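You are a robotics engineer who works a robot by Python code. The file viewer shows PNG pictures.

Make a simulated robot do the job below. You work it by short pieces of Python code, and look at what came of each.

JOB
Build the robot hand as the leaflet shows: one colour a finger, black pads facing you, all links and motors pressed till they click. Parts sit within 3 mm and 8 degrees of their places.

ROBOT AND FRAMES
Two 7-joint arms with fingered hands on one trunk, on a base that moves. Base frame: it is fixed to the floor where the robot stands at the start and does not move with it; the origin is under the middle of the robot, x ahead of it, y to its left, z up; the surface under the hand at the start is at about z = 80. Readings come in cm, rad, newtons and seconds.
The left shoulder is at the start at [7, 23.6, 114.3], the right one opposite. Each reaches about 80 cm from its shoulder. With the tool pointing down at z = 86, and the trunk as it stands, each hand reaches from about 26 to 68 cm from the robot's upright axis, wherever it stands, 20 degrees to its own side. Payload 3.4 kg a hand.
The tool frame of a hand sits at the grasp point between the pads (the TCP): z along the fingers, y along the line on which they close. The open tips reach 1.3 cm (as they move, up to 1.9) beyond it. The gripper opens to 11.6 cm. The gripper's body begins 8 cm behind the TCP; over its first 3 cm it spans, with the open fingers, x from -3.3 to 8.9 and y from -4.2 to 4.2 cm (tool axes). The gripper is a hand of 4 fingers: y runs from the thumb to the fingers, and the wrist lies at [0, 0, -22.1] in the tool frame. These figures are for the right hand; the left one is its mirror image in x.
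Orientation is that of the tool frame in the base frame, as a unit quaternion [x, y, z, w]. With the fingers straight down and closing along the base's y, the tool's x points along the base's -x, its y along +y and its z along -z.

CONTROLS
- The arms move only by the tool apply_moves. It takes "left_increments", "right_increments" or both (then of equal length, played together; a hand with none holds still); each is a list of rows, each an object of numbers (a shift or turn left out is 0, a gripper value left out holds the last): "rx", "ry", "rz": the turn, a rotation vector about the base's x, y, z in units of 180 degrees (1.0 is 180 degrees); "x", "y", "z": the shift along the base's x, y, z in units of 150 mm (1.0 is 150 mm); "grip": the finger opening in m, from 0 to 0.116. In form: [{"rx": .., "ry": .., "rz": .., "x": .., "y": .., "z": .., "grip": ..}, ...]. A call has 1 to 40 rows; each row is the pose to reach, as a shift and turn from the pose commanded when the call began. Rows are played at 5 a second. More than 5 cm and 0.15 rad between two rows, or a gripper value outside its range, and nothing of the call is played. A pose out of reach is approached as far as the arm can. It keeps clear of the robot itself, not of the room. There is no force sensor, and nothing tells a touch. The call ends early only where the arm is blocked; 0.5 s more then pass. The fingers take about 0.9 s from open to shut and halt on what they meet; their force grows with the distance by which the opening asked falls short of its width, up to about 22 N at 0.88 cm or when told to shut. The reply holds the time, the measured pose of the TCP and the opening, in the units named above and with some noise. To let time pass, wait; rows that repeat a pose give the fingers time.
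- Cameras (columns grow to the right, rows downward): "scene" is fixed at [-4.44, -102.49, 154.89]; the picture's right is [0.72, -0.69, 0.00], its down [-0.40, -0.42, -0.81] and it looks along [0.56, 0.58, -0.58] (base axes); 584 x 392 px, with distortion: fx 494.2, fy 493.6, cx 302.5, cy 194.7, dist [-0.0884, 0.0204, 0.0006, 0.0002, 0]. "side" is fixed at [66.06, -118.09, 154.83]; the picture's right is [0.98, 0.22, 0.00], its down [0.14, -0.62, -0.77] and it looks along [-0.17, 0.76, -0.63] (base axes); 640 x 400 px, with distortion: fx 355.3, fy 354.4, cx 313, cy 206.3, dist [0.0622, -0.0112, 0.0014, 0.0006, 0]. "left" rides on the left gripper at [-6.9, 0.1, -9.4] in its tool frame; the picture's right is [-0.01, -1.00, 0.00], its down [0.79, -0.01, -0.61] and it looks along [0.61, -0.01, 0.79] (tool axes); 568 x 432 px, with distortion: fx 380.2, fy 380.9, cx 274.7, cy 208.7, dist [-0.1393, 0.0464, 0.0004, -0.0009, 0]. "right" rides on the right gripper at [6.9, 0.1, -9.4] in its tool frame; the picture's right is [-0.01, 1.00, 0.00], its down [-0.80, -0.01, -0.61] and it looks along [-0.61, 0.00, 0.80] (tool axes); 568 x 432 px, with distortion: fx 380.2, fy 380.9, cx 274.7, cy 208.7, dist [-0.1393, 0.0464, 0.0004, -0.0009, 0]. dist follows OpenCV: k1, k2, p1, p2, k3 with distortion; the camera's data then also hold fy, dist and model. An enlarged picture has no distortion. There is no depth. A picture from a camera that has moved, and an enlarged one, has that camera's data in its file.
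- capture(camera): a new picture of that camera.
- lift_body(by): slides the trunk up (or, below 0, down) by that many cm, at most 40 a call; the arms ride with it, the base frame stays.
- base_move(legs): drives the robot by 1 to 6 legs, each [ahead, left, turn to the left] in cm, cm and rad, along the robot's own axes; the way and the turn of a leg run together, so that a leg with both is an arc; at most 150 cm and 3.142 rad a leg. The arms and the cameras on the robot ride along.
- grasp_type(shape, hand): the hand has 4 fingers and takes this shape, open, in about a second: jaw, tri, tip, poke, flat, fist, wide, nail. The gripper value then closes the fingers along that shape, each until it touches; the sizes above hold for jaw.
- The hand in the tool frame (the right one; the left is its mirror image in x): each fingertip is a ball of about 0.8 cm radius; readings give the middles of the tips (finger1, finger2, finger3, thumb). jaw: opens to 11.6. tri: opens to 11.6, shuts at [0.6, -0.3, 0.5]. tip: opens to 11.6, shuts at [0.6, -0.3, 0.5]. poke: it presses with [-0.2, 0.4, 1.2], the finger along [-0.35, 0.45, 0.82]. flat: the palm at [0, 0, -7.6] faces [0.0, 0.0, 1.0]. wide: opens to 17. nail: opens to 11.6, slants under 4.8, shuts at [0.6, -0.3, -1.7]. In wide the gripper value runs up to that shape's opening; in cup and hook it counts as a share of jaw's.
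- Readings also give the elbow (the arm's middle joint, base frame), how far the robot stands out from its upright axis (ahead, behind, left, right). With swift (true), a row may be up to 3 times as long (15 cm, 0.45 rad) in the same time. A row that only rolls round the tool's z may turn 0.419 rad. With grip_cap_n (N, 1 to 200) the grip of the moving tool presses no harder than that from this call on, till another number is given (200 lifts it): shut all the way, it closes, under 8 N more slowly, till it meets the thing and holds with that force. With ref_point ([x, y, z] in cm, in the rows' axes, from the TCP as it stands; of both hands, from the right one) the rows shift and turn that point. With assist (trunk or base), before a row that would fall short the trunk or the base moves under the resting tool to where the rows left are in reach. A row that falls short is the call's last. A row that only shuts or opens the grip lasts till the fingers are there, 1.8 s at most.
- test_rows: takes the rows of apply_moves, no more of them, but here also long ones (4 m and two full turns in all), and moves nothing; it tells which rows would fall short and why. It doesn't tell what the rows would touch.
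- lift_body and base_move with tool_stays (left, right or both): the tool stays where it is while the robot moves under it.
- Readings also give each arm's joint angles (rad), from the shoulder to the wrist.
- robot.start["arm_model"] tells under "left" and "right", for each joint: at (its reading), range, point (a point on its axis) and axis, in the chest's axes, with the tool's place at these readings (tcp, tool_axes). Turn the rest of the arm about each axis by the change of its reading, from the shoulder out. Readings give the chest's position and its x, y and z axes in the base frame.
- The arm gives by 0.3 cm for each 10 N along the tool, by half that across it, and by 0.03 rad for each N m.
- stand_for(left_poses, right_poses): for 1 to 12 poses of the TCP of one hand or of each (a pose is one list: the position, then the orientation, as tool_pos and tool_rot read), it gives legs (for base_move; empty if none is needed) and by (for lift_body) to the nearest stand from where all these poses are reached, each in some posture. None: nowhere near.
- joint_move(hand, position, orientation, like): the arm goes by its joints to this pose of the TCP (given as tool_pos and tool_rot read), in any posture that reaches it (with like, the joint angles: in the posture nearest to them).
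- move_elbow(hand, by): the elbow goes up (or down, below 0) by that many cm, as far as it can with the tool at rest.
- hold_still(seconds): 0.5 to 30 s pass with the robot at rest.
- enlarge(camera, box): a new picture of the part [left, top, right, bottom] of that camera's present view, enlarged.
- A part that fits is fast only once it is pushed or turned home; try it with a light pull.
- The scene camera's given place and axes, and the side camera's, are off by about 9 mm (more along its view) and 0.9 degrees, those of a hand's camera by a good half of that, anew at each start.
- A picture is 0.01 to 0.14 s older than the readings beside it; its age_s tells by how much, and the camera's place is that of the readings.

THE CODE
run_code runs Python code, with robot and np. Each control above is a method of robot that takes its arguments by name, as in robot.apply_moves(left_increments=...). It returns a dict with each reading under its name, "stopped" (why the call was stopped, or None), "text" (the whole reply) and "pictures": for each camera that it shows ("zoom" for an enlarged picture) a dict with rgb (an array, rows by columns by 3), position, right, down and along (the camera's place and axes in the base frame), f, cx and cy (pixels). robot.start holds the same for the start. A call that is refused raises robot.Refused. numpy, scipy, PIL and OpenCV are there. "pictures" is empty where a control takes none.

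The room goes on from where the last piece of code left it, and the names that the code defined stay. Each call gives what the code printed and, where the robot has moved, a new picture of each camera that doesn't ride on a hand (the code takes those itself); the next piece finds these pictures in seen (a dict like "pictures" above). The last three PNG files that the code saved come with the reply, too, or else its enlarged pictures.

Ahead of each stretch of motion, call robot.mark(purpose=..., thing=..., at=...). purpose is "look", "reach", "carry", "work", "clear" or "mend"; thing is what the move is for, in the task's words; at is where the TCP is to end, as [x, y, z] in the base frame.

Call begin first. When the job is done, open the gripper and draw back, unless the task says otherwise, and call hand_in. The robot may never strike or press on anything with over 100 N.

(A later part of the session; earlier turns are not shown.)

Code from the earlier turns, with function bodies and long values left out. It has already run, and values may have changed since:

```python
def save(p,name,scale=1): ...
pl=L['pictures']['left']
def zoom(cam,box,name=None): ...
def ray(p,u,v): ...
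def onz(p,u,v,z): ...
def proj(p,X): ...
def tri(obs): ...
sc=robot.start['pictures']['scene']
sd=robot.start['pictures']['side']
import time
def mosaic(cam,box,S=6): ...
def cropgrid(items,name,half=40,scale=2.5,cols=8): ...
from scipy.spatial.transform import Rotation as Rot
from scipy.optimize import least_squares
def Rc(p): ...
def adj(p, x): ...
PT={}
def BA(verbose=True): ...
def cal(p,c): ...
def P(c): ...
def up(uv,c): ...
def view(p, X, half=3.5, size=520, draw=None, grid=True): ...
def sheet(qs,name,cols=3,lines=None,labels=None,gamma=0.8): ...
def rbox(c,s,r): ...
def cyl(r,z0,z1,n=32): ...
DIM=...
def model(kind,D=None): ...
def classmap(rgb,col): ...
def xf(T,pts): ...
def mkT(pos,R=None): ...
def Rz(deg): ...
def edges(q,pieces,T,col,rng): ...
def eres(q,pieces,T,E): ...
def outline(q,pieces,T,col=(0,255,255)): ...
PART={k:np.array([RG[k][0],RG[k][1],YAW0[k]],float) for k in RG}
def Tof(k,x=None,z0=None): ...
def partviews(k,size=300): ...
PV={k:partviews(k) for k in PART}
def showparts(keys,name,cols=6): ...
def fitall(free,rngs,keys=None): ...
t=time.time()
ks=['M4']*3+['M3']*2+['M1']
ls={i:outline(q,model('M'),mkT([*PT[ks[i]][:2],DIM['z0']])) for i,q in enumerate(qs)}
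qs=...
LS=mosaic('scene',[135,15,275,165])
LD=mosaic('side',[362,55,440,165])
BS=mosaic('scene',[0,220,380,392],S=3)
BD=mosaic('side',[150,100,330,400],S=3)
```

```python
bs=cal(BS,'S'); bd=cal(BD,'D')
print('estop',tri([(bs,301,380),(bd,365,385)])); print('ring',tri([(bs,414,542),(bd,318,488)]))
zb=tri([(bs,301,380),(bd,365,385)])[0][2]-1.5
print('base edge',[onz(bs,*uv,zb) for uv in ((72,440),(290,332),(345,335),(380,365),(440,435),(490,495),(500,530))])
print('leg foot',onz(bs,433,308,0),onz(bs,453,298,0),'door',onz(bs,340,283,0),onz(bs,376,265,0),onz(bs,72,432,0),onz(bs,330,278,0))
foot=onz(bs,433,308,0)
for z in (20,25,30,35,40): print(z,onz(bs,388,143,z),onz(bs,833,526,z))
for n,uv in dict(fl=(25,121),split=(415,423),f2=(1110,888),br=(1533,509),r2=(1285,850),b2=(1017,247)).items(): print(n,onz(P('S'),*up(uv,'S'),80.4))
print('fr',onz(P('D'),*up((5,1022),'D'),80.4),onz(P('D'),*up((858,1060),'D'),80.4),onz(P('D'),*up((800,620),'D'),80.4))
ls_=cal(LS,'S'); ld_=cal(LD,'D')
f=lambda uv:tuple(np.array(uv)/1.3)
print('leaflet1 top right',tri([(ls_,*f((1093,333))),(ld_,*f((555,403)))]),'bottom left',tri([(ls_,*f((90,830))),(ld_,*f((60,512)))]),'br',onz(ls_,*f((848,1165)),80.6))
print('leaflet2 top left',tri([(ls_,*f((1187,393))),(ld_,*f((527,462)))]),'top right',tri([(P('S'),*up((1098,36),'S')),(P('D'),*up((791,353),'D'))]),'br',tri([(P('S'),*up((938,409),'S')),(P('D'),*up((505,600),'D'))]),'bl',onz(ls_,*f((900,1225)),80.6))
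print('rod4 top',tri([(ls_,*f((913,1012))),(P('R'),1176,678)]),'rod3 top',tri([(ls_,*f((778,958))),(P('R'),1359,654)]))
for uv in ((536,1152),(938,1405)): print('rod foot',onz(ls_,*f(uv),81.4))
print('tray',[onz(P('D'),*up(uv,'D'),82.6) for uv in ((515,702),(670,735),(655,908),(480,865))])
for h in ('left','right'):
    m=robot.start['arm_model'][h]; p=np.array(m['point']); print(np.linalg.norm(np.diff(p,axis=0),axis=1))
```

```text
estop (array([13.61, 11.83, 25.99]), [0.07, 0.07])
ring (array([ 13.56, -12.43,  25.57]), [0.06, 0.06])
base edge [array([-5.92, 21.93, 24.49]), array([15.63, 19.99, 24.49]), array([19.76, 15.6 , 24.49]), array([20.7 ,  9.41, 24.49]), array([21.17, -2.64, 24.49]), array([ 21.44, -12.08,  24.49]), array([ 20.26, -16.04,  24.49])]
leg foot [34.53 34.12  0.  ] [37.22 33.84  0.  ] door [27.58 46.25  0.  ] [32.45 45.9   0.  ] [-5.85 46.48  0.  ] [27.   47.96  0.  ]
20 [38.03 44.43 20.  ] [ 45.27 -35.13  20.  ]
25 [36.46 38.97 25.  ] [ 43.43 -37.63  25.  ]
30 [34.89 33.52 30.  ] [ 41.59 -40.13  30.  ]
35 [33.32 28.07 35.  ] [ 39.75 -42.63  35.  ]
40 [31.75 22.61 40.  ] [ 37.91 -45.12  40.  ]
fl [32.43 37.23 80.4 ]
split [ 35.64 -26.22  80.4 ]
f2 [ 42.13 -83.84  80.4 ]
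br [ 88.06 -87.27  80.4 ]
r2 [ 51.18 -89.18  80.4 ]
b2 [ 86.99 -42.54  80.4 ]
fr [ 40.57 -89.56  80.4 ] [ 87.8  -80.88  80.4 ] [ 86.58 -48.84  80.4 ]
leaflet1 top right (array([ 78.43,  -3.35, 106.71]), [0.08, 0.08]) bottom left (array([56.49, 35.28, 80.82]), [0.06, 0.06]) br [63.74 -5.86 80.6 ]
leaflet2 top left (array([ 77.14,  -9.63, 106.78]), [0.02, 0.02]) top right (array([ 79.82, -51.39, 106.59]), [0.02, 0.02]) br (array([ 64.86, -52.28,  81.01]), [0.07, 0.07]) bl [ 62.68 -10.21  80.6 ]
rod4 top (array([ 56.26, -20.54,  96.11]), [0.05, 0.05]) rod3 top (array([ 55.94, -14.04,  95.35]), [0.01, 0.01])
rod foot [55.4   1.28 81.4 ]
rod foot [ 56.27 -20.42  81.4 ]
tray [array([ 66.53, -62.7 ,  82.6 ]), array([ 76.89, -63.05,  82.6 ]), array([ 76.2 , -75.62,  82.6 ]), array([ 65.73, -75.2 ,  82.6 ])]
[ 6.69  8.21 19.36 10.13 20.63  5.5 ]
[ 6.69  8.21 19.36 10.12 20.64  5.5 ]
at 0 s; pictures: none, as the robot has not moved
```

```python
robot.mark(purpose='reach',thing='motor at the far left',at=[41.8,35.6,84.6])
r=robot.grasp_type(shape='tip',hand='left')
print(r['text'])
ST=r
p=robot.capture(camera='left')['pictures']['left']; save(p,'z1.png',2)
z=zoom('side',[310,0,390,62]); save(z,'z2.png')
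```

```text
time_s: 0.9
left_tool_pos: [45.31, 11.15, 118.28]
left_tool_rot: [0.0, 1.0, 0.0, -0.001]
left_width: 11.58
left_shape: tip
left_fingertips: [[-1.92, 6.59, 0.49], [1.96, 6.64, 0.54], [1.79, -6.56, 0.57], [-1.88, -6.63, 0.49]]
left_joint angles: [2.051, 0.471, -1.395, 1.398, -1.18, 2.012, -0.517]
left_elbow: [29.41, 33.18, 126.52]
right_tool_pos: [40.03, -29.88, 118.64]
right_tool_rot: [0.001, 1.0, 0.0, -0.001]
right_width: 11.6
right_shape: jaw
right_fingertips: [[1.87, 6.58, 0.5], [-1.9, 6.57, 0.5], [-1.93, -6.6, 0.49], [1.88, -6.57, 0.53]]
right_joint angles: [-0.075, 2.468, 0.405, 1.691, -0.648, 1.651, 1.963]
right_elbow: [11.39, -39.81, 136.12]
trunk travel left (down, up): [-65.0, 29.0]
robot x, y, heading: [0.23, 0.3, -0.0]
stands out: [55.0, 26.3, 40.4, 47.4]
chest position: [0.27, -0.1, 114.31]
chest axes: [[1.0, 0.0, -0.0023], [0.0, 1.0, 0.0006], [0.0023, -0.0006, 1.0]]
at 1 s; pictures: scene, side, z1.png, z2.png
```

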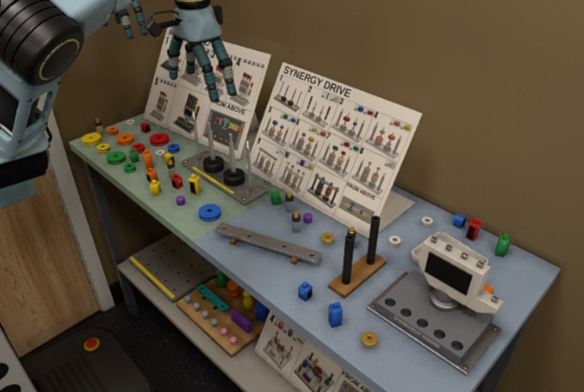

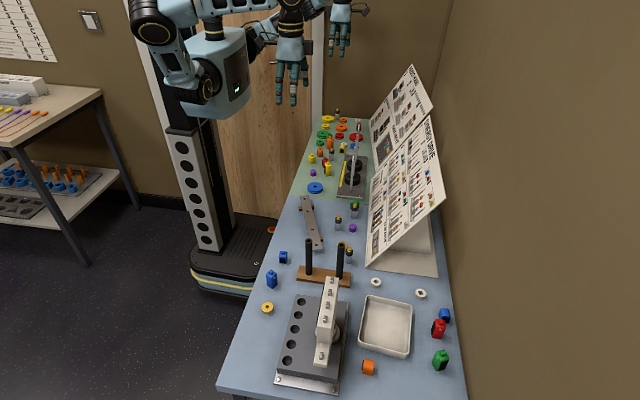

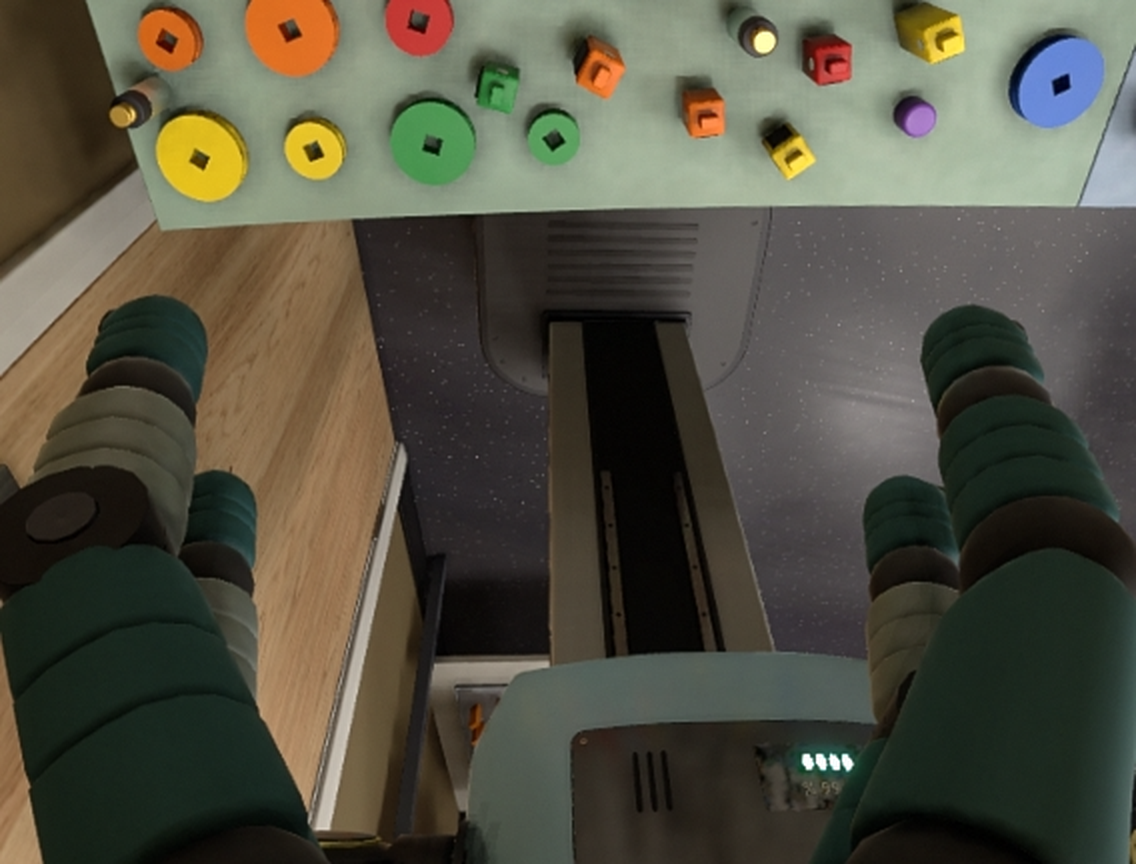

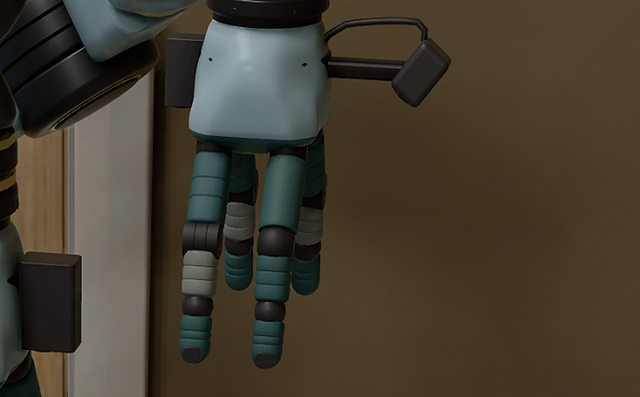

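```python
AM=robot.start['arm_model']
def fk(hand,q,pts=False):
    m=AM[hand]; R=np.eye(3); t=np.zeros(3); P_=[]; A_=[]
    for i in range(7):
        p=np.array(m['point'][i]); a=np.array(m['axis'][i]); a=a/np.linalg.norm(a)
        P_.append(R@p+t); A_.append(R@a)
        Ri=Rot.from_rotvec(a*(q[i]-m['at'][i])).as_matrix()
        t=t+R@(p-Ri@p); R=R@Ri
    T=mkT(R@np.array(m['tcp'])+t,R@np.array(m['tool_axes']).T)
    return (T,np.array(P_),np.array(A_)) if pts else T
R0=np.diag([-1.,1,-1])
def Rtool(psi,lean=0): # lean about the pinch axis (tool y), degrees
    return Rz(psi)@R0@Rot.from_euler('y',lean,degrees=True).as_matrix()
def chestT(b): return mkT([b[0]+0.05,b[1]-0.1,114.31+b[3]],Rz(b[2]))
def ik(hand,Tc,q0,it=60,null=0.05):
    q=np.array(q0,float); rg=np.array(AM[hand]['range']); mid=rg.mean(1); hw=(rg[:,1]-rg[:,0])/2
    for _ in range(it):
        T,P_,A_=fk(hand,q,True)
        e=np.r_[(Tc[:3,3]-T[:3,3])/30,Rot.from_matrix(Tc[:3,:3]@T[:3,:3].T).as_rotvec()]
        J=np.vstack([np.cross(A_,T[:3,3]-P_).T/30,A_.T])
        for _2 in range(3):
            Ji=J.T@np.linalg.inv(J@J.T+1e-3*np.eye(6))
            dq=Ji@e+(np.eye(7)-Ji@J)@(-null*((q-mid)/hw)**5*5)
            bad=((q+dq>rg[:,1])&(q>=rg[:,1]-1e-6))|((q+dq<rg[:,0])&(q<=rg[:,0]+1e-6))
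            if not (bad&(np.abs(J).sum(0)>0)).any(): break
            J[:,bad]=0
        dq*=min(1,0.3/max(np.abs(dq).max(),1e-9)); q=np.clip(q+dq,rg[:,0],rg[:,1])
    T,P_,A_=fk(hand,q,True)
    return q,np.linalg.norm(Tc[:3,3]-T[:3,3])+30*Rot.from_matrix(Tc[:3,:3]@T[:3,:3].T).magnitude(),P_
def rowsof(T0,Ts,grips=None):
    out=[]
    for i,T in enumerate(Ts):
        d=(T[:3,3]-T0[:3,3])/15; rv=Rot.from_matrix(T[:3,:3]@T0[:3,:3].T).as_rotvec()/np.pi
        r=dict(x=float(d[0]),y=float(d[1]),z=float(d[2]),rx=float(rv[0]),ry=float(rv[1]),rz=float(rv[2]))
        if grips is not None and grips[i] is not None: r['grip']=float(grips[i])/100
        out.append(r)
    return out
def meas(hand,s=None):
    s=s or ST; return mkT(s[hand+'_tool_pos'],Rot.from_quat(s[hand+'_tool_rot']).as_matrix())
r=robot.test_rows(left_increments=rowsof(meas('left'),[mkT([42,30,100],Rtool(-30)),mkT([42,35.6,85],Rtool(-60))])); print(r)
def pose7(T): return [float(v) for v in np.r_[T[:3,3],Rot.from_matrix(T[:3,:3]).as_quat()]]
poses=[mkT([51.3,-68.8,86],Rtool(92.7)),mkT([52,-83.2,86],Rtool(92.7)),mkT([59.2,-84.4,94],Rtool(92.7)),mkT([59,-80,109],Rtool(92.7)),mkT([42.2,14.2,82.5],Rtool(166)),mkT([43.6,8.5,84],Rtool(153)),mkT([42.5,-54.8,82.5],Rtool(187))]
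r=robot.stand_for(left_poses=[pose7(T) for T in poses]); print(r)
```

```text
{'stopped': None, 'text': 'every row is in reach\nleft fingertips at the last pose, as now bent (base frame): [[48.7, 37.4, 84.6], [46.8, 40.7, 84.6], [35.3, 34.1, 84.6], [37.2, 30.8, 84.6]]', 'every row is in reach': '', 'left fingertips at the last pose, as now bent (base frame)': [[48.7, 37.4, 84.6], [46.8, 40.7, 84.6], [35.3, 34.1, 84.6], [37.2, 30.8, 84.6]], 'pictures': {}}
{'stopped': None, 'text': 'legs: [[30.0, -52.5, 0.0], [0.0, 0.0, -0.524]]\nby: 10.0', 'legs': [[30.0, -52.5, 0.0], [0.0, 0.0, -0.524]], 'by': 10.0, 'pictures': {}}
at 1 s; pictures: scene, side
```

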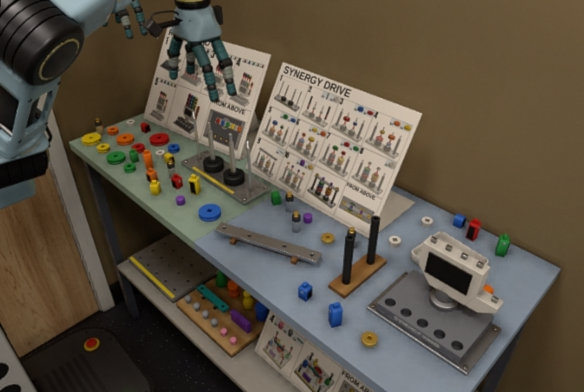

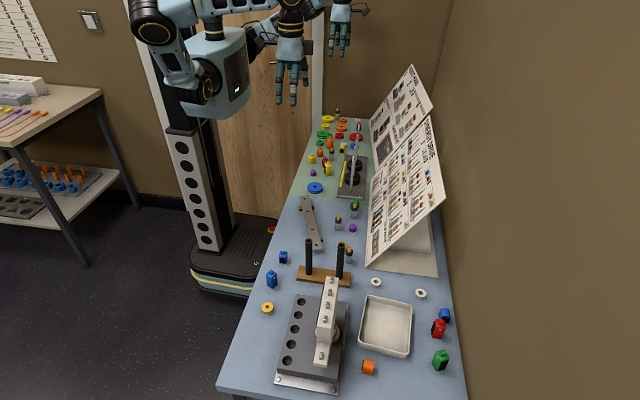

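```python
TG={'h1':([51.3,-68.8,86],92.7),'h5':([52,-83.2,86],92.7),'p1':([58.6,-71,100],92.7),'p4':([59,-80.2,100],92.7),'p4hi':([59,-80.2,109],92.7),'p5':([59.2,-84.4,94],92.7),'p5hi':([59.2,-84.4,103],92.7),
 'Gm':([42.2,14.2,83],166),'Op':([43.6,8.5,84.5],153),'Yt':([48.9,6.4,82.5],181),'M2':([45.8,0,84.6],90),'Ym':([38.8,-3.6,83],130),'Bm':([42.5,-54.8,83],187),'Bp':([42,-63.3,84.5],153),'M4':([55,-38.7,84.6],90),'Gt':([58.6,-27.5,82.5],153),'Ot':([68.3,-79.7,82.5],88)}
seeds=[AM['left']['at'],[1.3,0.8,-1.4,1.0,-0.5,1.5,0],[1.57,1.8,-1.3,0.6,-1.3,1.5,0]]
for b in ([10,-55,-25,0],[10,-55,-35,0],[9,-52,-40,3],[9,-50,-45,3]):
    C=chestT(b); print('stand',b,'shoulder',xf(C,np.array([6.72,23.67,0])))
    for k,(p,psi) in TG.items():
        best=None
        for s in seeds:
            q,e,P_=ik('left',np.linalg.inv(C)@mkT(p,Rtool(psi)),s,it=40)
            if best is None or e<best[1]-0.02: best=(q,e,P_)
        q,e,P_=best; print('  ',k,'err %.2f'%e,'d %.1f'%np.linalg.norm(P_[5]-P_[1]),q,'elbow',xf(C,P_[3]).round(0))
```

```text
stand [10, -55, -25, 0] shoulder [ 26.14 -36.49 114.31]
   h1 err 0.00 d 41.4 [ 1.58  0.45 -1.77  1.75 -1.6   1.38  1.79] elbow [ 54. -39. 114.]
   h5 err 0.01 d 53.7 [ 1.51 -0.12 -1.71  0.97 -1.55  1.43  1.57] elbow [ 48. -53. 112.]
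   p1 err 0.00 d 48.0 [ 1.89  0.35 -1.77  1.39 -1.26  1.54  1.49] elbow [ 52. -41. 122.]
   p4 err 0.01 d 55.2 [ 1.8  -0.06 -1.72  0.82 -1.29  1.61  1.35] elbow [ 48. -52. 120.]
   p4hi err 0.04 d 57.2 [ 1.95 -0.19 -1.71  0.53 -1.2   1.78  1.22] elbow [ 45. -54. 124.]
   p5 err 0.33 d 57.9 [ 1.61 -0.39 -1.6   0.27 -1.52  1.59  1.14] elbow [ 43. -59. 115.]
   p5hi err 2.25 d 57.5 [ 1.8  -0.27 -1.64  0.45 -1.35  1.7   1.23] elbow [ 45. -56. 120.]
   Gm err 0.01 d 54.0 [ 1.07  2.06 -2.02  0.95 -0.76  1.06  0.37] elbow [ 28.  -9. 118.]
   Op err 0.01 d 48.9 [ 1.3   2.28 -1.83  1.34 -1.27  1.17  0.51] elbow [ 22. -10. 118.]
   Yt err 0.00 d 49.5 [ 0.63  2.06 -1.69  1.3  -0.72  0.87  0.9 ] elbow [ 31. -11. 123.]
   M2 err 0.01 d 42.1 [ 1.06  2.34 -1.74  1.72 -1.26  1.01 -0.31] elbow [ 22. -10. 122.]
   Ym err 0.01 d 36.4 [ 0.58  2.44 -1.8   1.99 -0.91  0.56  0.2 ] elbow [ 24. -14. 130.]
   Bm err 0.01 d 26.2 [ 1.49  0.9  -1.87  2.41 -1.87  1.37 -2.61] elbow [ 52. -27. 112.]
   Bp err 7.53 d 32.1 [ 0.9   0.53 -1.23  2.17 -2.07  1.85  2.75] elbow [ 49. -35. 100.]
   M4 err 0.01 d 29.9 [ 1.16  1.57 -1.44  2.26 -1.75  1.36  1.15] elbow [ 40. -13. 114.]
   Gt err 0.00 d 35.0 [ 1.07  1.77 -1.45  2.05 -1.66  1.2   1.83] elbow [ 36. -11. 116.]
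   Ot err 3.66 d 57.8 [ 1.4  -0.34 -1.74  0.03 -1.45  1.4   0.78] elbow [ 43. -57. 110.]
stand [10, -55, -35, 0] shoulder [ 29.13 -39.57 114.31]
   h1 err 0.00 d 37.2 [ 1.54  0.73 -1.74  1.95 -1.66  1.41  1.89] elbow [ 57. -39. 113.]
   h5 err 0.00 d 49.6 [ 1.55  0.2  -1.74  1.29 -1.54  1.4   1.75] elbow [ 53. -53. 113.]
   p1 err 0.00 d 43.8 [ 1.91  0.65 -1.77  1.63 -1.3   1.56  1.61] elbow [ 56. -41. 122.]
   p4 err 0.00 d 51.0 [ 1.85  0.29 -1.77  1.19 -1.28  1.57  1.53] elbow [ 53. -50. 121.]
   p4hi err 0.01 d 53.2 [ 2.03  0.22 -1.8   1.02 -1.12  1.7   1.44] elbow [ 51. -51. 126.]
   p5 err 0.00 d 54.0 [ 1.68  0.12 -1.72  0.94 -1.4   1.53  1.47] elbow [ 52. -55. 117.]
   p5hi err 0.01 d 55.0 [ 1.86  0.07 -1.75  0.84 -1.25  1.65  1.41] elbow [ 50. -55. 122.]
   Gm err 0.00 d 56.1 [ 1.59  2.29 -2.01  0.71 -1.25  1.29  0.32] elbow [ 29. -12. 113.]
   Op err 0.01 d 50.8 [ 0.95  2.31 -2.1   1.21 -0.65  0.94  0.16] elbow [ 30. -13. 123.]
   Yt err 0.00 d 51.0 [ 0.79  2.15 -2.06  1.19 -0.49  0.86  0.68] elbow [ 35. -14. 122.]
   M2 err 0.01 d 43.6 [ 0.77  2.43 -1.93  1.64 -0.79  0.77 -0.65] elbow [ 29. -15. 127.]
   Ym err 0.01 d 38.4 [ 0.47  2.46 -2.07  1.9  -0.31  0.46 -0.36] elbow [ 32. -18. 131.]
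   Bm err 4.64 d 23.5 [ 1.28  1.23 -1.71  2.51 -1.97  1.44 -2.59] elbow [ 53. -26. 111.]
   Bp err 0.02 d 28.1 [ 1.65  0.77 -1.94  2.33 -1.75  1.31 -3.  ] elbow [ 57. -38. 115.]
   M4 err 0.01 d 27.0 [ 1.01  1.91 -1.4   2.38 -1.71  1.2   1.12] elbow [ 40. -15. 118.]
   Gt err 0.01 d 33.3 [ 0.7   2.1  -1.34  2.12 -1.49  0.9   1.76] elbow [ 38. -15. 123.]
   Ot err 0.01 d 56.9 [ 1.41  0.12 -1.63  0.59 -1.59  1.4   1.04] elbow [ 52. -55. 110.]
stand [9, -52, -40, 3] shoulder [ 29.41 -38.29 117.31]
   h1 err 0.00 d 38.7 [ 1.45  0.76 -1.71  1.88 -1.73  1.38  1.9 ] elbow [ 57. -39. 114.]
   h5 err 0.00 d 51.1 [ 1.47  0.22 -1.72  1.18 -1.6   1.37  1.72] elbow [ 52. -53. 114.]
   p1 err 0.00 d 44.1 [ 1.82  0.7  -1.76  1.61 -1.38  1.54  1.64] elbow [ 56. -41. 122.]
   p4 err 0.00 d 51.5 [ 1.77  0.34 -1.76  1.15 -1.35  1.55  1.54] elbow [ 54. -50. 122.]
   p4hi err 0.01 d 53.1 [ 1.96  0.28 -1.79  1.02 -1.2   1.67  1.47] elbow [ 52. -51. 127.]
   p5 err 0.00 d 54.9 [ 1.61  0.15 -1.7   0.85 -1.46  1.5   1.45] elbow [ 51. -55. 118.]
   p5hi err 0.01 d 55.4 [ 1.78  0.12 -1.73  0.79 -1.32  1.63  1.41] elbow [ 50. -55. 123.]
   Gm err 0.01 d 55.4 [ 1.58  2.4  -2.12  0.8  -1.19  1.19  0.35] elbow [ 28. -11. 116.]
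   Op err 0.01 d 50.0 [ 0.9   2.29 -2.29  1.26 -0.41  0.79  0.05] elbow [ 33. -12. 126.]
   Yt err 0.01 d 50.4 [ 0.85  2.16 -2.22  1.24 -0.4   0.76  0.65] elbow [ 36. -13. 125.]
   M2 err 0.01 d 43.0 [ 0.72  2.4  -2.07  1.67 -0.63  0.62 -0.72] elbow [ 32. -14. 130.]
   Ym err 0.01 d 37.9 [ 0.58  2.43 -2.21  1.92 -0.34  0.37 -0.33] elbow [ 33. -16. 133.]
   Bm err 0.01 d 24.3 [ 1.22  1.17 -1.76  2.48 -2.06  1.38 -2.53] elbow [ 54. -28. 112.]
   Bp err 0.02 d 30.0 [ 1.58  0.78 -1.98  2.26 -1.82  1.26 -2.97] elbow [ 57. -39. 117.]
   M4 err 0.01 d 27.7 [ 0.93  1.9  -1.44  2.35 -1.78  1.09  1.21] elbow [ 43. -15. 121.]
   Gt err 0.01 d 33.6 [-0.58  2.51 -0.86  2.11 -2.71 -0.23 -2.78] elbow [ 51. -33. 134.]
   Ot err 0.27 d 58.0 [ 1.35  0.01 -1.58  0.25 -1.62  1.35  0.9 ] elbow [ 48. -57. 111.]
stand [9, -50, -45, 3] shoulder [ 30.54 -38.11 117.31]
   h1 err 0.00 d 38.2 [ 1.43  0.83 -1.7   1.91 -1.74  1.39  1.93] elbow [ 58. -40. 114.]
   h5 err 0.00 d 50.8 [ 1.47  0.3  -1.72  1.21 -1.6   1.37  1.75] elbow [ 53. -53. 114.]
   p1 err 0.00 d 43.5 [ 1.82  0.79 -1.75  1.65 -1.4   1.56  1.68] elbow [ 58. -41. 122.]
   p4 err 0.00 d 51.0 [ 1.78  0.43 -1.76  1.19 -1.36  1.55  1.57] elbow [ 55. -50. 122.]
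   p4hi err 0.01 d 52.6 [ 1.96  0.36 -1.8   1.06 -1.21  1.68  1.51] elbow [ 53. -51. 127.]
   p5 err 0.00 d 54.4 [ 1.61  0.24 -1.7   0.9  -1.46  1.5   1.49] elbow [ 52. -55. 118.]
   p5hi err 0.01 d 55.0 [ 1.79  0.21 -1.74  0.84 -1.33  1.62  1.46] elbow [ 52. -55. 123.]
   Gm err 0.01 d 55.0 [ 1.53  2.5  -2.17  0.85 -1.1   1.14  0.34] elbow [ 29. -11. 117.]
   Op err 0.01 d 49.6 [ 0.94  2.38 -2.38  1.29 -0.39  0.78  0.03] elbow [ 33. -12. 126.]
   Yt err 0.01 d 49.8 [ 0.74  2.15 -2.36  1.28 -0.06  0.71  0.44] elbow [ 40. -14. 126.]
   M2 err 0.01 d 42.4 [ 0.65  2.41 -2.19  1.7  -0.38  0.55 -0.91] elbow [ 36. -15. 131.]
   Ym err 0.01 d 37.5 [ 0.48  2.38 -2.32  1.94  0.24  0.35 -0.84] elbow [ 38. -16. 133.]
   Bm err 0.01 d 23.9 [ 1.17  1.22 -1.71  2.5  -2.08  1.38 -2.47] elbow [ 56. -28. 112.]
   Bp err 0.02 d 29.7 [ 1.55  0.85 -1.94  2.27 -1.84  1.29 -2.93] elbow [ 58. -39. 116.]
   M4 err 0.01 d 26.7 [ 0.9   1.99 -1.47  2.39 -1.78  1.03  1.26] elbow [ 44. -15. 123.]
   Gt err 0.01 d 32.6 [-0.5   2.46 -0.97  2.15 -2.7  -0.19 -2.8 ] elbow [ 52. -32. 134.]
   Ot err 0.02 d 57.6 [ 1.35  0.18 -1.59  0.44 -1.61  1.35  1.01] elbow [ 51. -55. 111.]
at 1 s; pictures: none, as the robot has not moved
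```

```python
LOG=[]
def upd(r):
    global ST
    ST=r; LOG.append({k:v for k,v in r.items() if k not in('pictures','text')})
    if r.get('stopped'): print('STOPPED:',r['stopped'])
    return r
def brief(h='left'):
    T=meas(h); s=ST
    print('t',s['time_s'],h,T[:3,3],'psi/lean/side',np.array(angles(T[:3,:3])),'w',s[h+'_width'],'q',np.array(s[h+'_joint angles']),'elbow',s[h+'_elbow'],'base',s['robot x, y, heading'],'chest z',s['chest position'][2])
def angles(R):
    y=R[:,1]; psi=np.degrees(np.arctan2(-y[0],y[1])); side=np.degrees(np.arcsin(y[2]))
    Rr=Rtool(psi).T@R
    return psi,np.degrees(np.arctan2(Rr[0,2],Rr[0,0])),side
def smooth(t): t=np.clip(t,0,1); return t*t*(3-2*t)
def plan(T0,pts,R1=None,turn=None,span=(0,1),blend=6,vmax=4.6,acc=1.3,slow0=None,slow1=None,grip=None,gspan=(0,1),g0=None,wmax=0.14):
    """pts: via points and end; turn: yaw change in degrees (sets the way round); slow0/slow1=(length, cm a row)"""
    P_=[T0[:3,3].copy()]+[np.array(p,float) for p in pts]; D=[P_[0]]
    bl=blend if hasattr(blend,'__len__') else [blend]*len(P_)
    def line(a,b):
        n=max(2,int(np.linalg.norm(b-a)/0.05)); return [a+(b-a)*t for t in np.linspace(0,1,n)[1:]]
    for i in range(1,len(P_)-1):
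        a,b,c=P_[i-1],P_[i],P_[i+1]; la,lc=np.linalg.norm(a-b),np.linalg.norm(c-b)
        ra=min(bl[i-1],la*(0.5 if i>1 else 0.98)); rc=min(bl[i-1]*1.5,lc*(0.5 if i<len(P_)-2 else 0.98))
        s=b+(a-b)*ra/la; e=b+(c-b)*rc/lc; D+=line(D[-1],s)
        D+=[(1-t)**2*s+2*t*(1-t)*b+t*t*e for t in np.linspace(0,1,max(4,int((ra+rc)/0.05)))[1:]]
    D+=line(D[-1],P_[-1]); D=np.array(D)
    ds=np.maximum(np.linalg.norm(np.diff(D,axis=0),axis=1),1e-6); s=np.r_[0,np.cumsum(ds)]; L=s[-1]
    Ra=T0[:3,:3]; R1=Ra if R1 is None else R1
    dpsi=(angles(R1)[0]-angles(Ra)[0]+180)%360-180
    if turn is not None: dpsi+=360*round((turn-dpsi)/360)
    rest=Rot.from_matrix((Rz(dpsi)@Ra).T@R1).as_rotvec()
    def ramp(x):
        x=np.clip(x,0,1); k=0.15
        return np.where(x<k,x*x/(2*k),np.where(x>1-k,1-k-(1-x)**2/(2*k),x-k/2))/(1-k)
    u=lambda ss:ramp((ss/L-span[0])/(span[1]-span[0]))
    ang=np.hypot(np.radians(dpsi),np.linalg.norm(rest))+0.3*min(abs(np.radians(dpsi)),np.linalg.norm(rest))
    du=np.gradient(u(s),s)*ang
    v=np.minimum(vmax,wmax/np.maximum(du,1e-9))
    tg=np.gradient(D,s,axis=0); kap=np.linalg.norm(np.gradient(tg,s,axis=0),axis=1); v=np.minimum(v,np.sqrt(1.6*acc/np.maximum(kap,1e-6)))
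    if slow0: v[s<slow0[0]]=np.minimum(v[s<slow0[0]],slow0[1])
    if slow1: v[s>L-slow1[0]]=np.minimum(v[s>L-slow1[0]],slow1[1])
    v[0]=min(v[0],0.5); v[-1]=min(v[-1],0.3)
    for i in range(1,len(v)): v[i]=min(v[i],np.sqrt(v[i-1]**2+2*acc*ds[i-1]))
    for i in range(len(v)-2,-1,-1): v[i]=min(v[i],np.sqrt(v[i+1]**2+2*acc*ds[i]))
    t=np.r_[0,np.cumsum(ds/(0.5*(v[1:]+v[:-1])))]; n=max(1,int(np.ceil(t[-1]-0.02)))
    ss=np.interp(np.arange(1,n+1)*t[-1]/n,t,s)
    Ts=[mkT([np.interp(x,s,D[:,k]) for k in range(3)],Rz(dpsi*u(x))@Ra@Rot.from_rotvec(rest*u(x)).as_matrix()) for x in ss]
    gs=[None]*n
    if grip is not None:
        gs=[grip]*n if g0 is None else [g0+(grip-g0)*np.clip((x/L-gspan[0])/(gspan[1]-gspan[0]),0,1) for x in ss]
    return Ts,gs
CMD={h:meas(h) for h in('left','right')}
def test(Ts,hand='left',T0=None):
    idx=list(range(len(Ts))) if len(Ts)<=40 else list(np.linspace(0,len(Ts)-1,40).round().astype(int))
    r=robot.test_rows(**{hand+'_increments':rowsof(CMD[hand] if T0 is None else T0,[Ts[i] for i in idx])}); print(len(Ts),'rows:',r['text'].split('\n'+hand+' fingertips')[0]); return 'every row is in reach' in r['text']
def play(Ts,gs=None,hand='left',other=None,**kw):
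    gs=gs or [None]*len(Ts)
    for i in range(0,len(Ts),40):
        a={hand+'_increments':rowsof(CMD[hand],Ts[i:i+40],gs[i:i+40])}
        if other: a['right_increments']=rowsof(CMD['right'],other[0][i:i+40],other[1][i:i+40])
        r=upd(robot.apply_moves(**a,**kw)); CMD[hand]=Ts[i:i+40][-1].copy()
        if other: CMD['right']=other[0][i:i+40][-1].copy()
        extra=[l for l in r['text'].split('\n') if l.split(':')[0] not in robot.start]
        if extra: print('NOTE',extra)
        if r.get('stopped'): CMD[hand]=meas(hand); return False
    return True
def resync(h='left'): CMD[h]=meas(h)
def drive(x,y,hd,**kw):
    bx,by,bh=ST['robot x, y, heading']; c=ST['chest position']; ax=np.array(ST['chest axes'][0]); bh=np.arctan2(ax[1],ax[0]); bx,by=c[0],c[1]
    dh=np.radians(hd)-bh; d=Rz(-np.degrees(bh+dh/2))[:2,:2]@np.array([x-bx,y-by]); k=1 if abs(dh)<1e-4 else (dh/2)/np.sin(dh/2)
    leg=[float(d[0]*k),float(d[1]*k),float(dh)]; print('leg',np.round(leg,2))
    r=upd(robot.base_move(legs=[leg],**kw)); resync('left'); resync('right'); print(r['robot x, y, heading'],r['chest position'],r['chest axes'][0],r['time_s'])
robot.mark(purpose='reach',thing='motor at the far left',at=[41.8,35.6,84.6])
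drive(4,-25,0); brief(); brief('right')
```

```text
leg [  3.73 -24.9    0.  ]
[3.88, -24.65, -0.001] [4.21, -25.13, 114.33] [1.0, -0.0015, -0.0027] 3.3
t 3.3 left [ 49.31 -13.77 118.27] psi/lean/side [-0.11  0.23  0.11] w 11.58 q [ 2.05  0.47 -1.4   1.4  -1.18  2.01 -0.52] elbow [33.43, 8.21, 126.52] base [3.88, -24.65, -0.001] chest z 114.33
t 3.3 right [ 43.76 -55.   118.61] psi/lean/side [-0.23  0.11 -0.  ] w 11.6 q [-0.07  2.47  0.41  1.69 -0.65  1.65  1.96] elbow [15.06, -64.81, 136.16] base [3.88, -24.65, -0.001] chest z 114.33
at 3 s; pictures: scene, side
```

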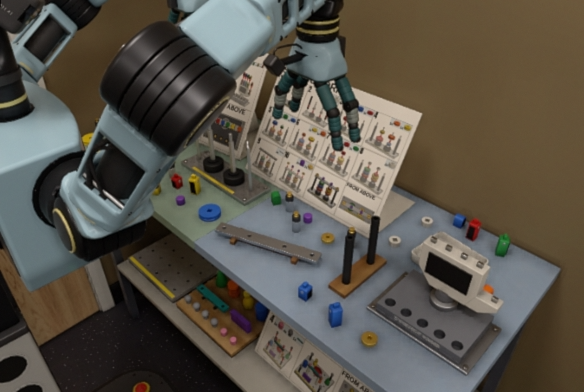

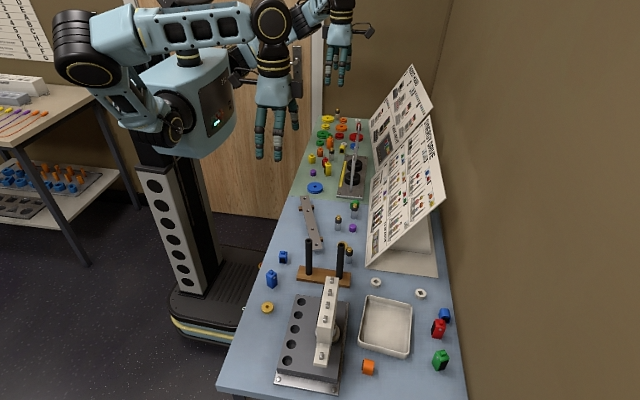

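```python
VIEWS=[]
def snap(tag,full=False):
    p=robot.capture(camera='left')['pictures']['left']; global pl; pl=p
    v=dict(tag=tag,p=p,st=LOG[-1] if LOG else None); VIEWS.append(v); return v
v=snap('drive1'); v['m']=mosaic('left',[30,0,568,140],S=3); save(v['m'],'z1.png')
def chestnow(): return mkT(ST['chest position'],np.array(ST['chest axes']).T)
def sim(Ts,hand='left',every=4,null=0.02,C=None,q=None):
    q=np.array(ST[hand+'_joint angles']) if q is None else q; C=chestnow() if C is None else C
    for i,T in enumerate(Ts):
        q,e,P_=ik(hand,np.linalg.inv(C)@T,q,it=6,null=null)
        if i%every==0 or i==len(Ts)-1: print(i,T[:3,3].round(0),'e%.2f'%e,q,xf(C,P_[3]).round(0))
    return q
TL,GL=plan(CMD['left'],[[42,34,104],[41.84+1.0,35.62+0.6,93]],Rtool(30),grip=4.0,g0=11.6,gspan=(0.1,0.8),blend=14)
TR,GR=plan(CMD['right'],[[24,-66,104],[18,-62,62]],Rtool(0),blend=14)
test(TL); sim(TL); test(TR,'right'); sim(TR,'right')
```

```text
16 rows: every row is in reach
0 [ 49. -13. 118.] e0.01 [ 2.12  0.51 -1.51  1.42 -1.12  1.96 -0.56] [ 32.   9. 128.]
4 [ 47.   2. 114.] e0.00 [ 2.25  0.98 -1.75  1.72 -1.13  1.9  -0.67] [ 25.  20. 125.]
8 [ 44.  19. 109.] e0.00 [ 2.19  1.41 -1.76  1.7  -1.41  1.98 -0.94] [ 17.  25. 118.]
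12 [43. 34. 99.] e0.00 [ 1.9   1.57 -1.68  1.4  -1.61  1.78 -1.25] [ 14.  26. 115.]
15 [43. 36. 93.] e0.00 [ 1.68  1.56 -1.66  1.3  -1.57  1.59 -1.3 ] [ 14.  26. 114.]
18 rows: right hand would fall short: row 8, 9, 10, 11, 12, 13, 14, 15, 16, 17, 18 (row 8: joint 4 at its end (1 is at the shoulder); short by 2.4 cm and 0.0 rad; another posture of the arm reaches the last pose; with assist the robot looks for a place from which the rows are in reach)
0 [ 43. -55. 118.] e0.00 [-0.07  2.41  0.43  1.74 -0.69  1.66  2.  ] [ 15. -66. 135.]
4 [ 32. -61. 110.] e0.00 [ 0.69  2.13 -0.24  2.24 -0.91  1.68  2.02] [  4. -72. 127.]
8 [ 24. -65.  95.] e8.32 [ 1.09  2.38 -1.16  2.41 -1.27  1.35  1.73] [ -5. -69. 124.]
12 [ 20. -63.  77.] e7.87 [ 0.81  2.09 -1.77  2.41 -2.14  0.79  2.19] [  2. -74. 122.]
16 [ 18. -62.  63.] e0.02 [ 0.62  1.56 -1.95  2.13 -2.71  0.61  2.78] [ 12. -76. 111.]
17 [ 18. -62.  62.] e0.02 [ 0.53  1.53 -1.87  2.1  -2.73  0.6   2.81] [ 12. -76. 111.]
at 3 s; pictures: scene, side, z1.png
```

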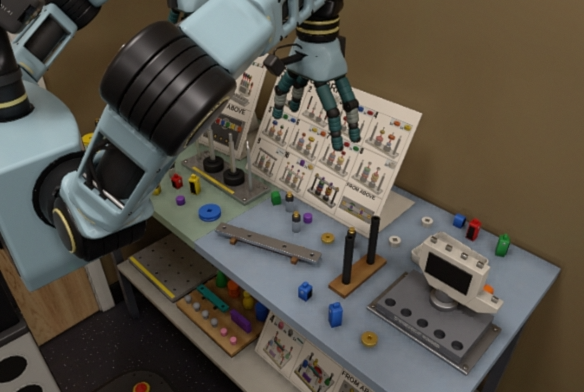

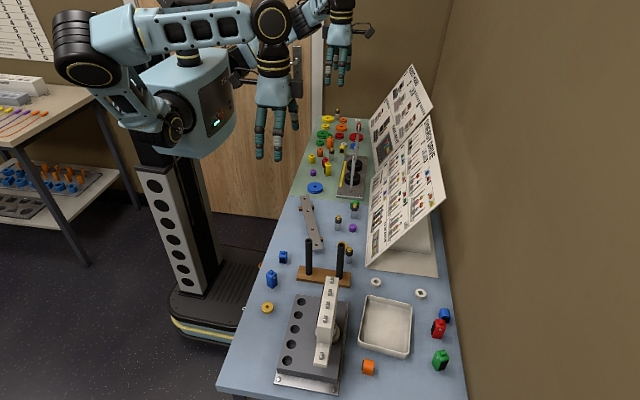

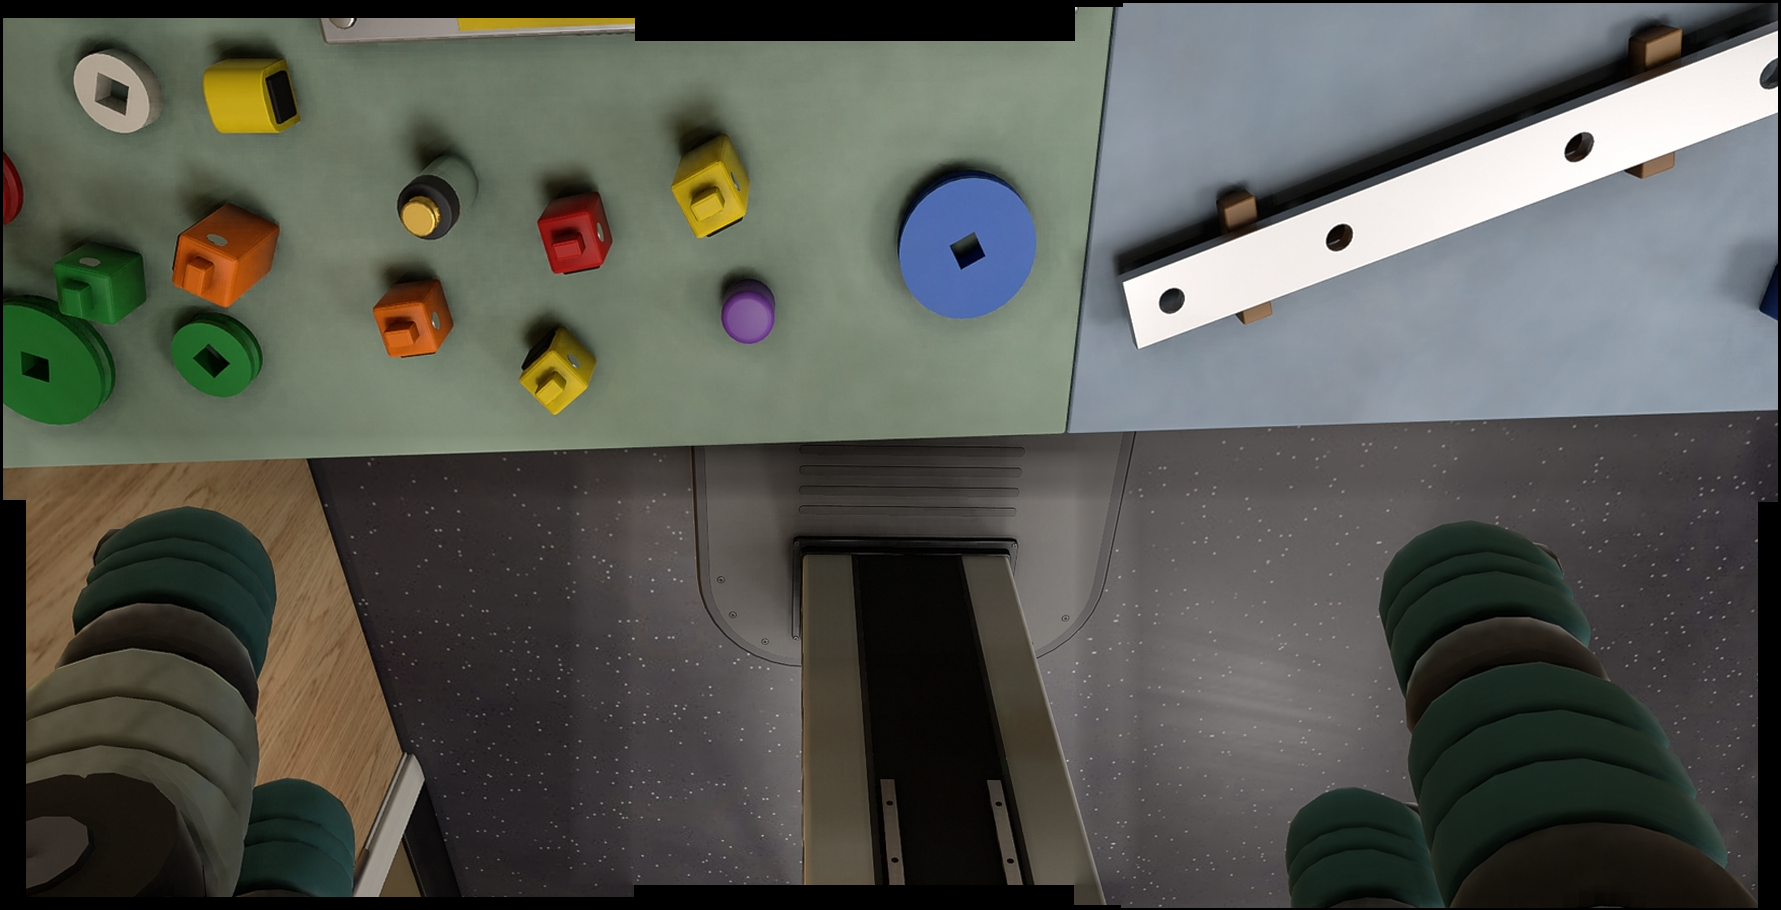

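```python
for via,psi in (([[27,-78,104],[22,-72,70],[18,-59,48]],0),([[27,-78,104],[22,-72,70],[18,-59,48]],30)):
    TR,GR=plan(CMD['right'],via,Rtool(psi),blend=14)
    test(TR,'right'); sim(TR,'right')
```

```text
23 rows: every row is in reach
0 [ 43. -56. 118.] e0.00 [-0.07  2.41  0.42  1.72 -0.7   1.67  1.99] [ 15. -66. 135.]
4 [ 35. -66. 111.] e0.00 [ 0.54  2.12 -0.19  2.01 -0.97  1.72  1.85] [  6. -72. 128.]
8 [ 27. -75.  99.] e0.00 [ 0.97  2.34 -1.04  2.17 -1.2   1.4   1.49] [ -2. -70. 125.]
12 [ 24. -74.  82.] e0.00 [ 0.85  2.2  -1.55  2.25 -1.6   0.87  1.63] [  0. -72. 123.]
16 [ 21. -68.  65.] e0.01 [ 0.64  1.7  -1.83  2.05 -2.3   0.52  2.34] [ 10. -76. 114.]
20 [ 18. -61.  51.] e0.02 [ 0.05  1.13 -1.41  1.62 -2.74  0.54  2.72] [ 12. -72. 100.]
22 [ 18. -59.  48.] e0.02 [-0.16  0.99 -1.13  1.51 -2.74  0.57  2.56] [  9. -70.  97.]
23 rows: every row is in reach
0 [ 43. -56. 118.] e0.00 [-0.07  2.41  0.43  1.72 -0.7   1.67  1.99] [ 15. -66. 135.]
4 [ 35. -66. 111.] e0.00 [ 0.54  2.11 -0.19  2.01 -0.98  1.72  1.8 ] [  6. -72. 127.]
8 [ 27. -75.  99.] e0.00 [ 0.98  2.33 -1.04  2.17 -1.21  1.41  1.31] [ -2. -70. 125.]
12 [ 24. -74.  82.] e0.00 [ 0.88  2.2  -1.56  2.25 -1.6   0.88  1.32] [  0. -72. 123.]
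16 [ 21. -68.  65.] e0.01 [ 0.63  1.7  -1.82  2.05 -2.31  0.52  1.91] [ 10. -76. 114.]
20 [ 18. -61.  51.] e0.02 [ 0.15  1.14 -1.53  1.62 -2.76  0.52  2.27] [ 13. -72. 100.]
22 [ 18. -59.  48.] e0.01 [-0.01  1.02 -1.33  1.51 -2.77  0.54  2.17] [ 11. -70.  98.]
at 3 s; pictures: scene, side
```

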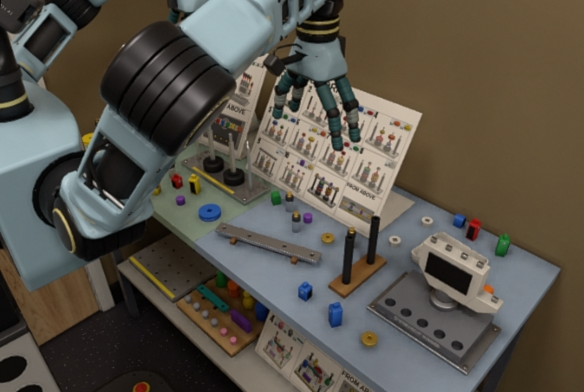

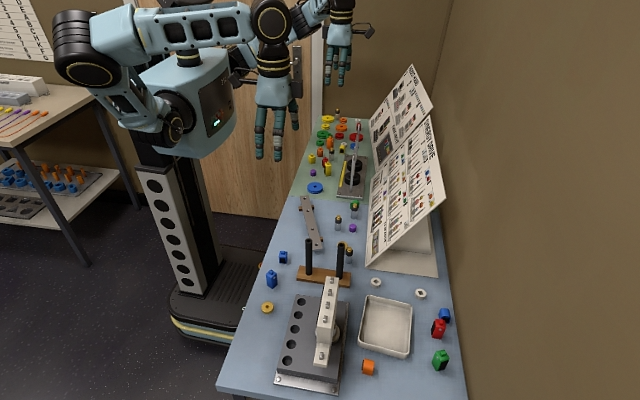

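```python
TR,GR=plan(CMD['right'],[[27,-78,104],[22,-72,70],[18,-59,48]],Rtool(15),blend=14)
for vm in np.arange(4.6,2,-0.05):
    TL,GL=plan(CMD['left'],[[42,34,104],[41.84-1.2,35.62-0.7,93]],Rtool(30),grip=4.0,g0=11.6,gspan=(0.1,0.8),blend=14,vmax=vm)
    if len(TL)>=len(TR): break
print(len(TL),len(TR))
robot.mark(purpose='reach',thing='motor at the far left',at=[41.8,35.6,84.6])
play(TL,GL,other=(TR,GR)); brief(); brief('right'); print(ST['left_fingertips'],ST['stands out'])
v=snap('M1hover'); save(v['p'],'z1.png',2)
def fixedview(c,X,half=4,size=520):
    cam={'S':'scene','D':'side'}[c]; base=cal({'S':sc,'D':sd}[c],c); u,vv=proj(base,X)[0]
    H,W=base['rgb'].shape[:2]; hh=max(H/12,half*base['f']/((np.array(X)-base['position'])@base['along'])*1.1); ww=hh*W/H
    x0=min(max(0,u-ww),W-2*ww); y0=min(max(0,vv-hh),H-2*hh)
    z=cal(robot.enlarge(camera=cam,box=[float(x0),float(y0),float(x0+2*ww),float(y0+2*hh)])['pictures']['zoom'],c)
    return view(z,X,half,size)
sheet([fixedview(c,[41.8,35.6,95],14,600) for c in 'SD'],'z2.png',cols=2)
```

```text
23 23
NOTE ["left joints allow a turn about the tool's z of: [1.745, -4.189]", "right joints allow a turn about the tool's z of: [1.92, -5.76]"]
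t 9.1 left [40.38 35.08 93.02] psi/lean/side [30.27  0.14 -0.08] w 4.04 q [ 2.02  1.67 -1.94  1.46 -1.62  1.64 -1.25] elbow [11.21, 26.23, 113.53] base [3.89, -24.65, -0.001] chest z 114.3
t 9.1 right [ 17.77 -58.97  48.08] psi/lean/side [15.17 -0.02  0.11] w 11.6 q [ 0.24  1.03 -1.69  1.52 -2.84  0.49  2.67] elbow [14.52, -70.49, 98.36] base [3.89, -24.65, -0.001] chest z 114.3
[[-1.91, 2.78, 0.33], [1.87, 2.85, 0.46], [1.89, -2.88, 0.53], [-1.94, -2.9, 0.31]] [45.3, 26.3, 66.9, 52.0]
at 9 s; pictures: scene, side, z1.png, z2.png
```

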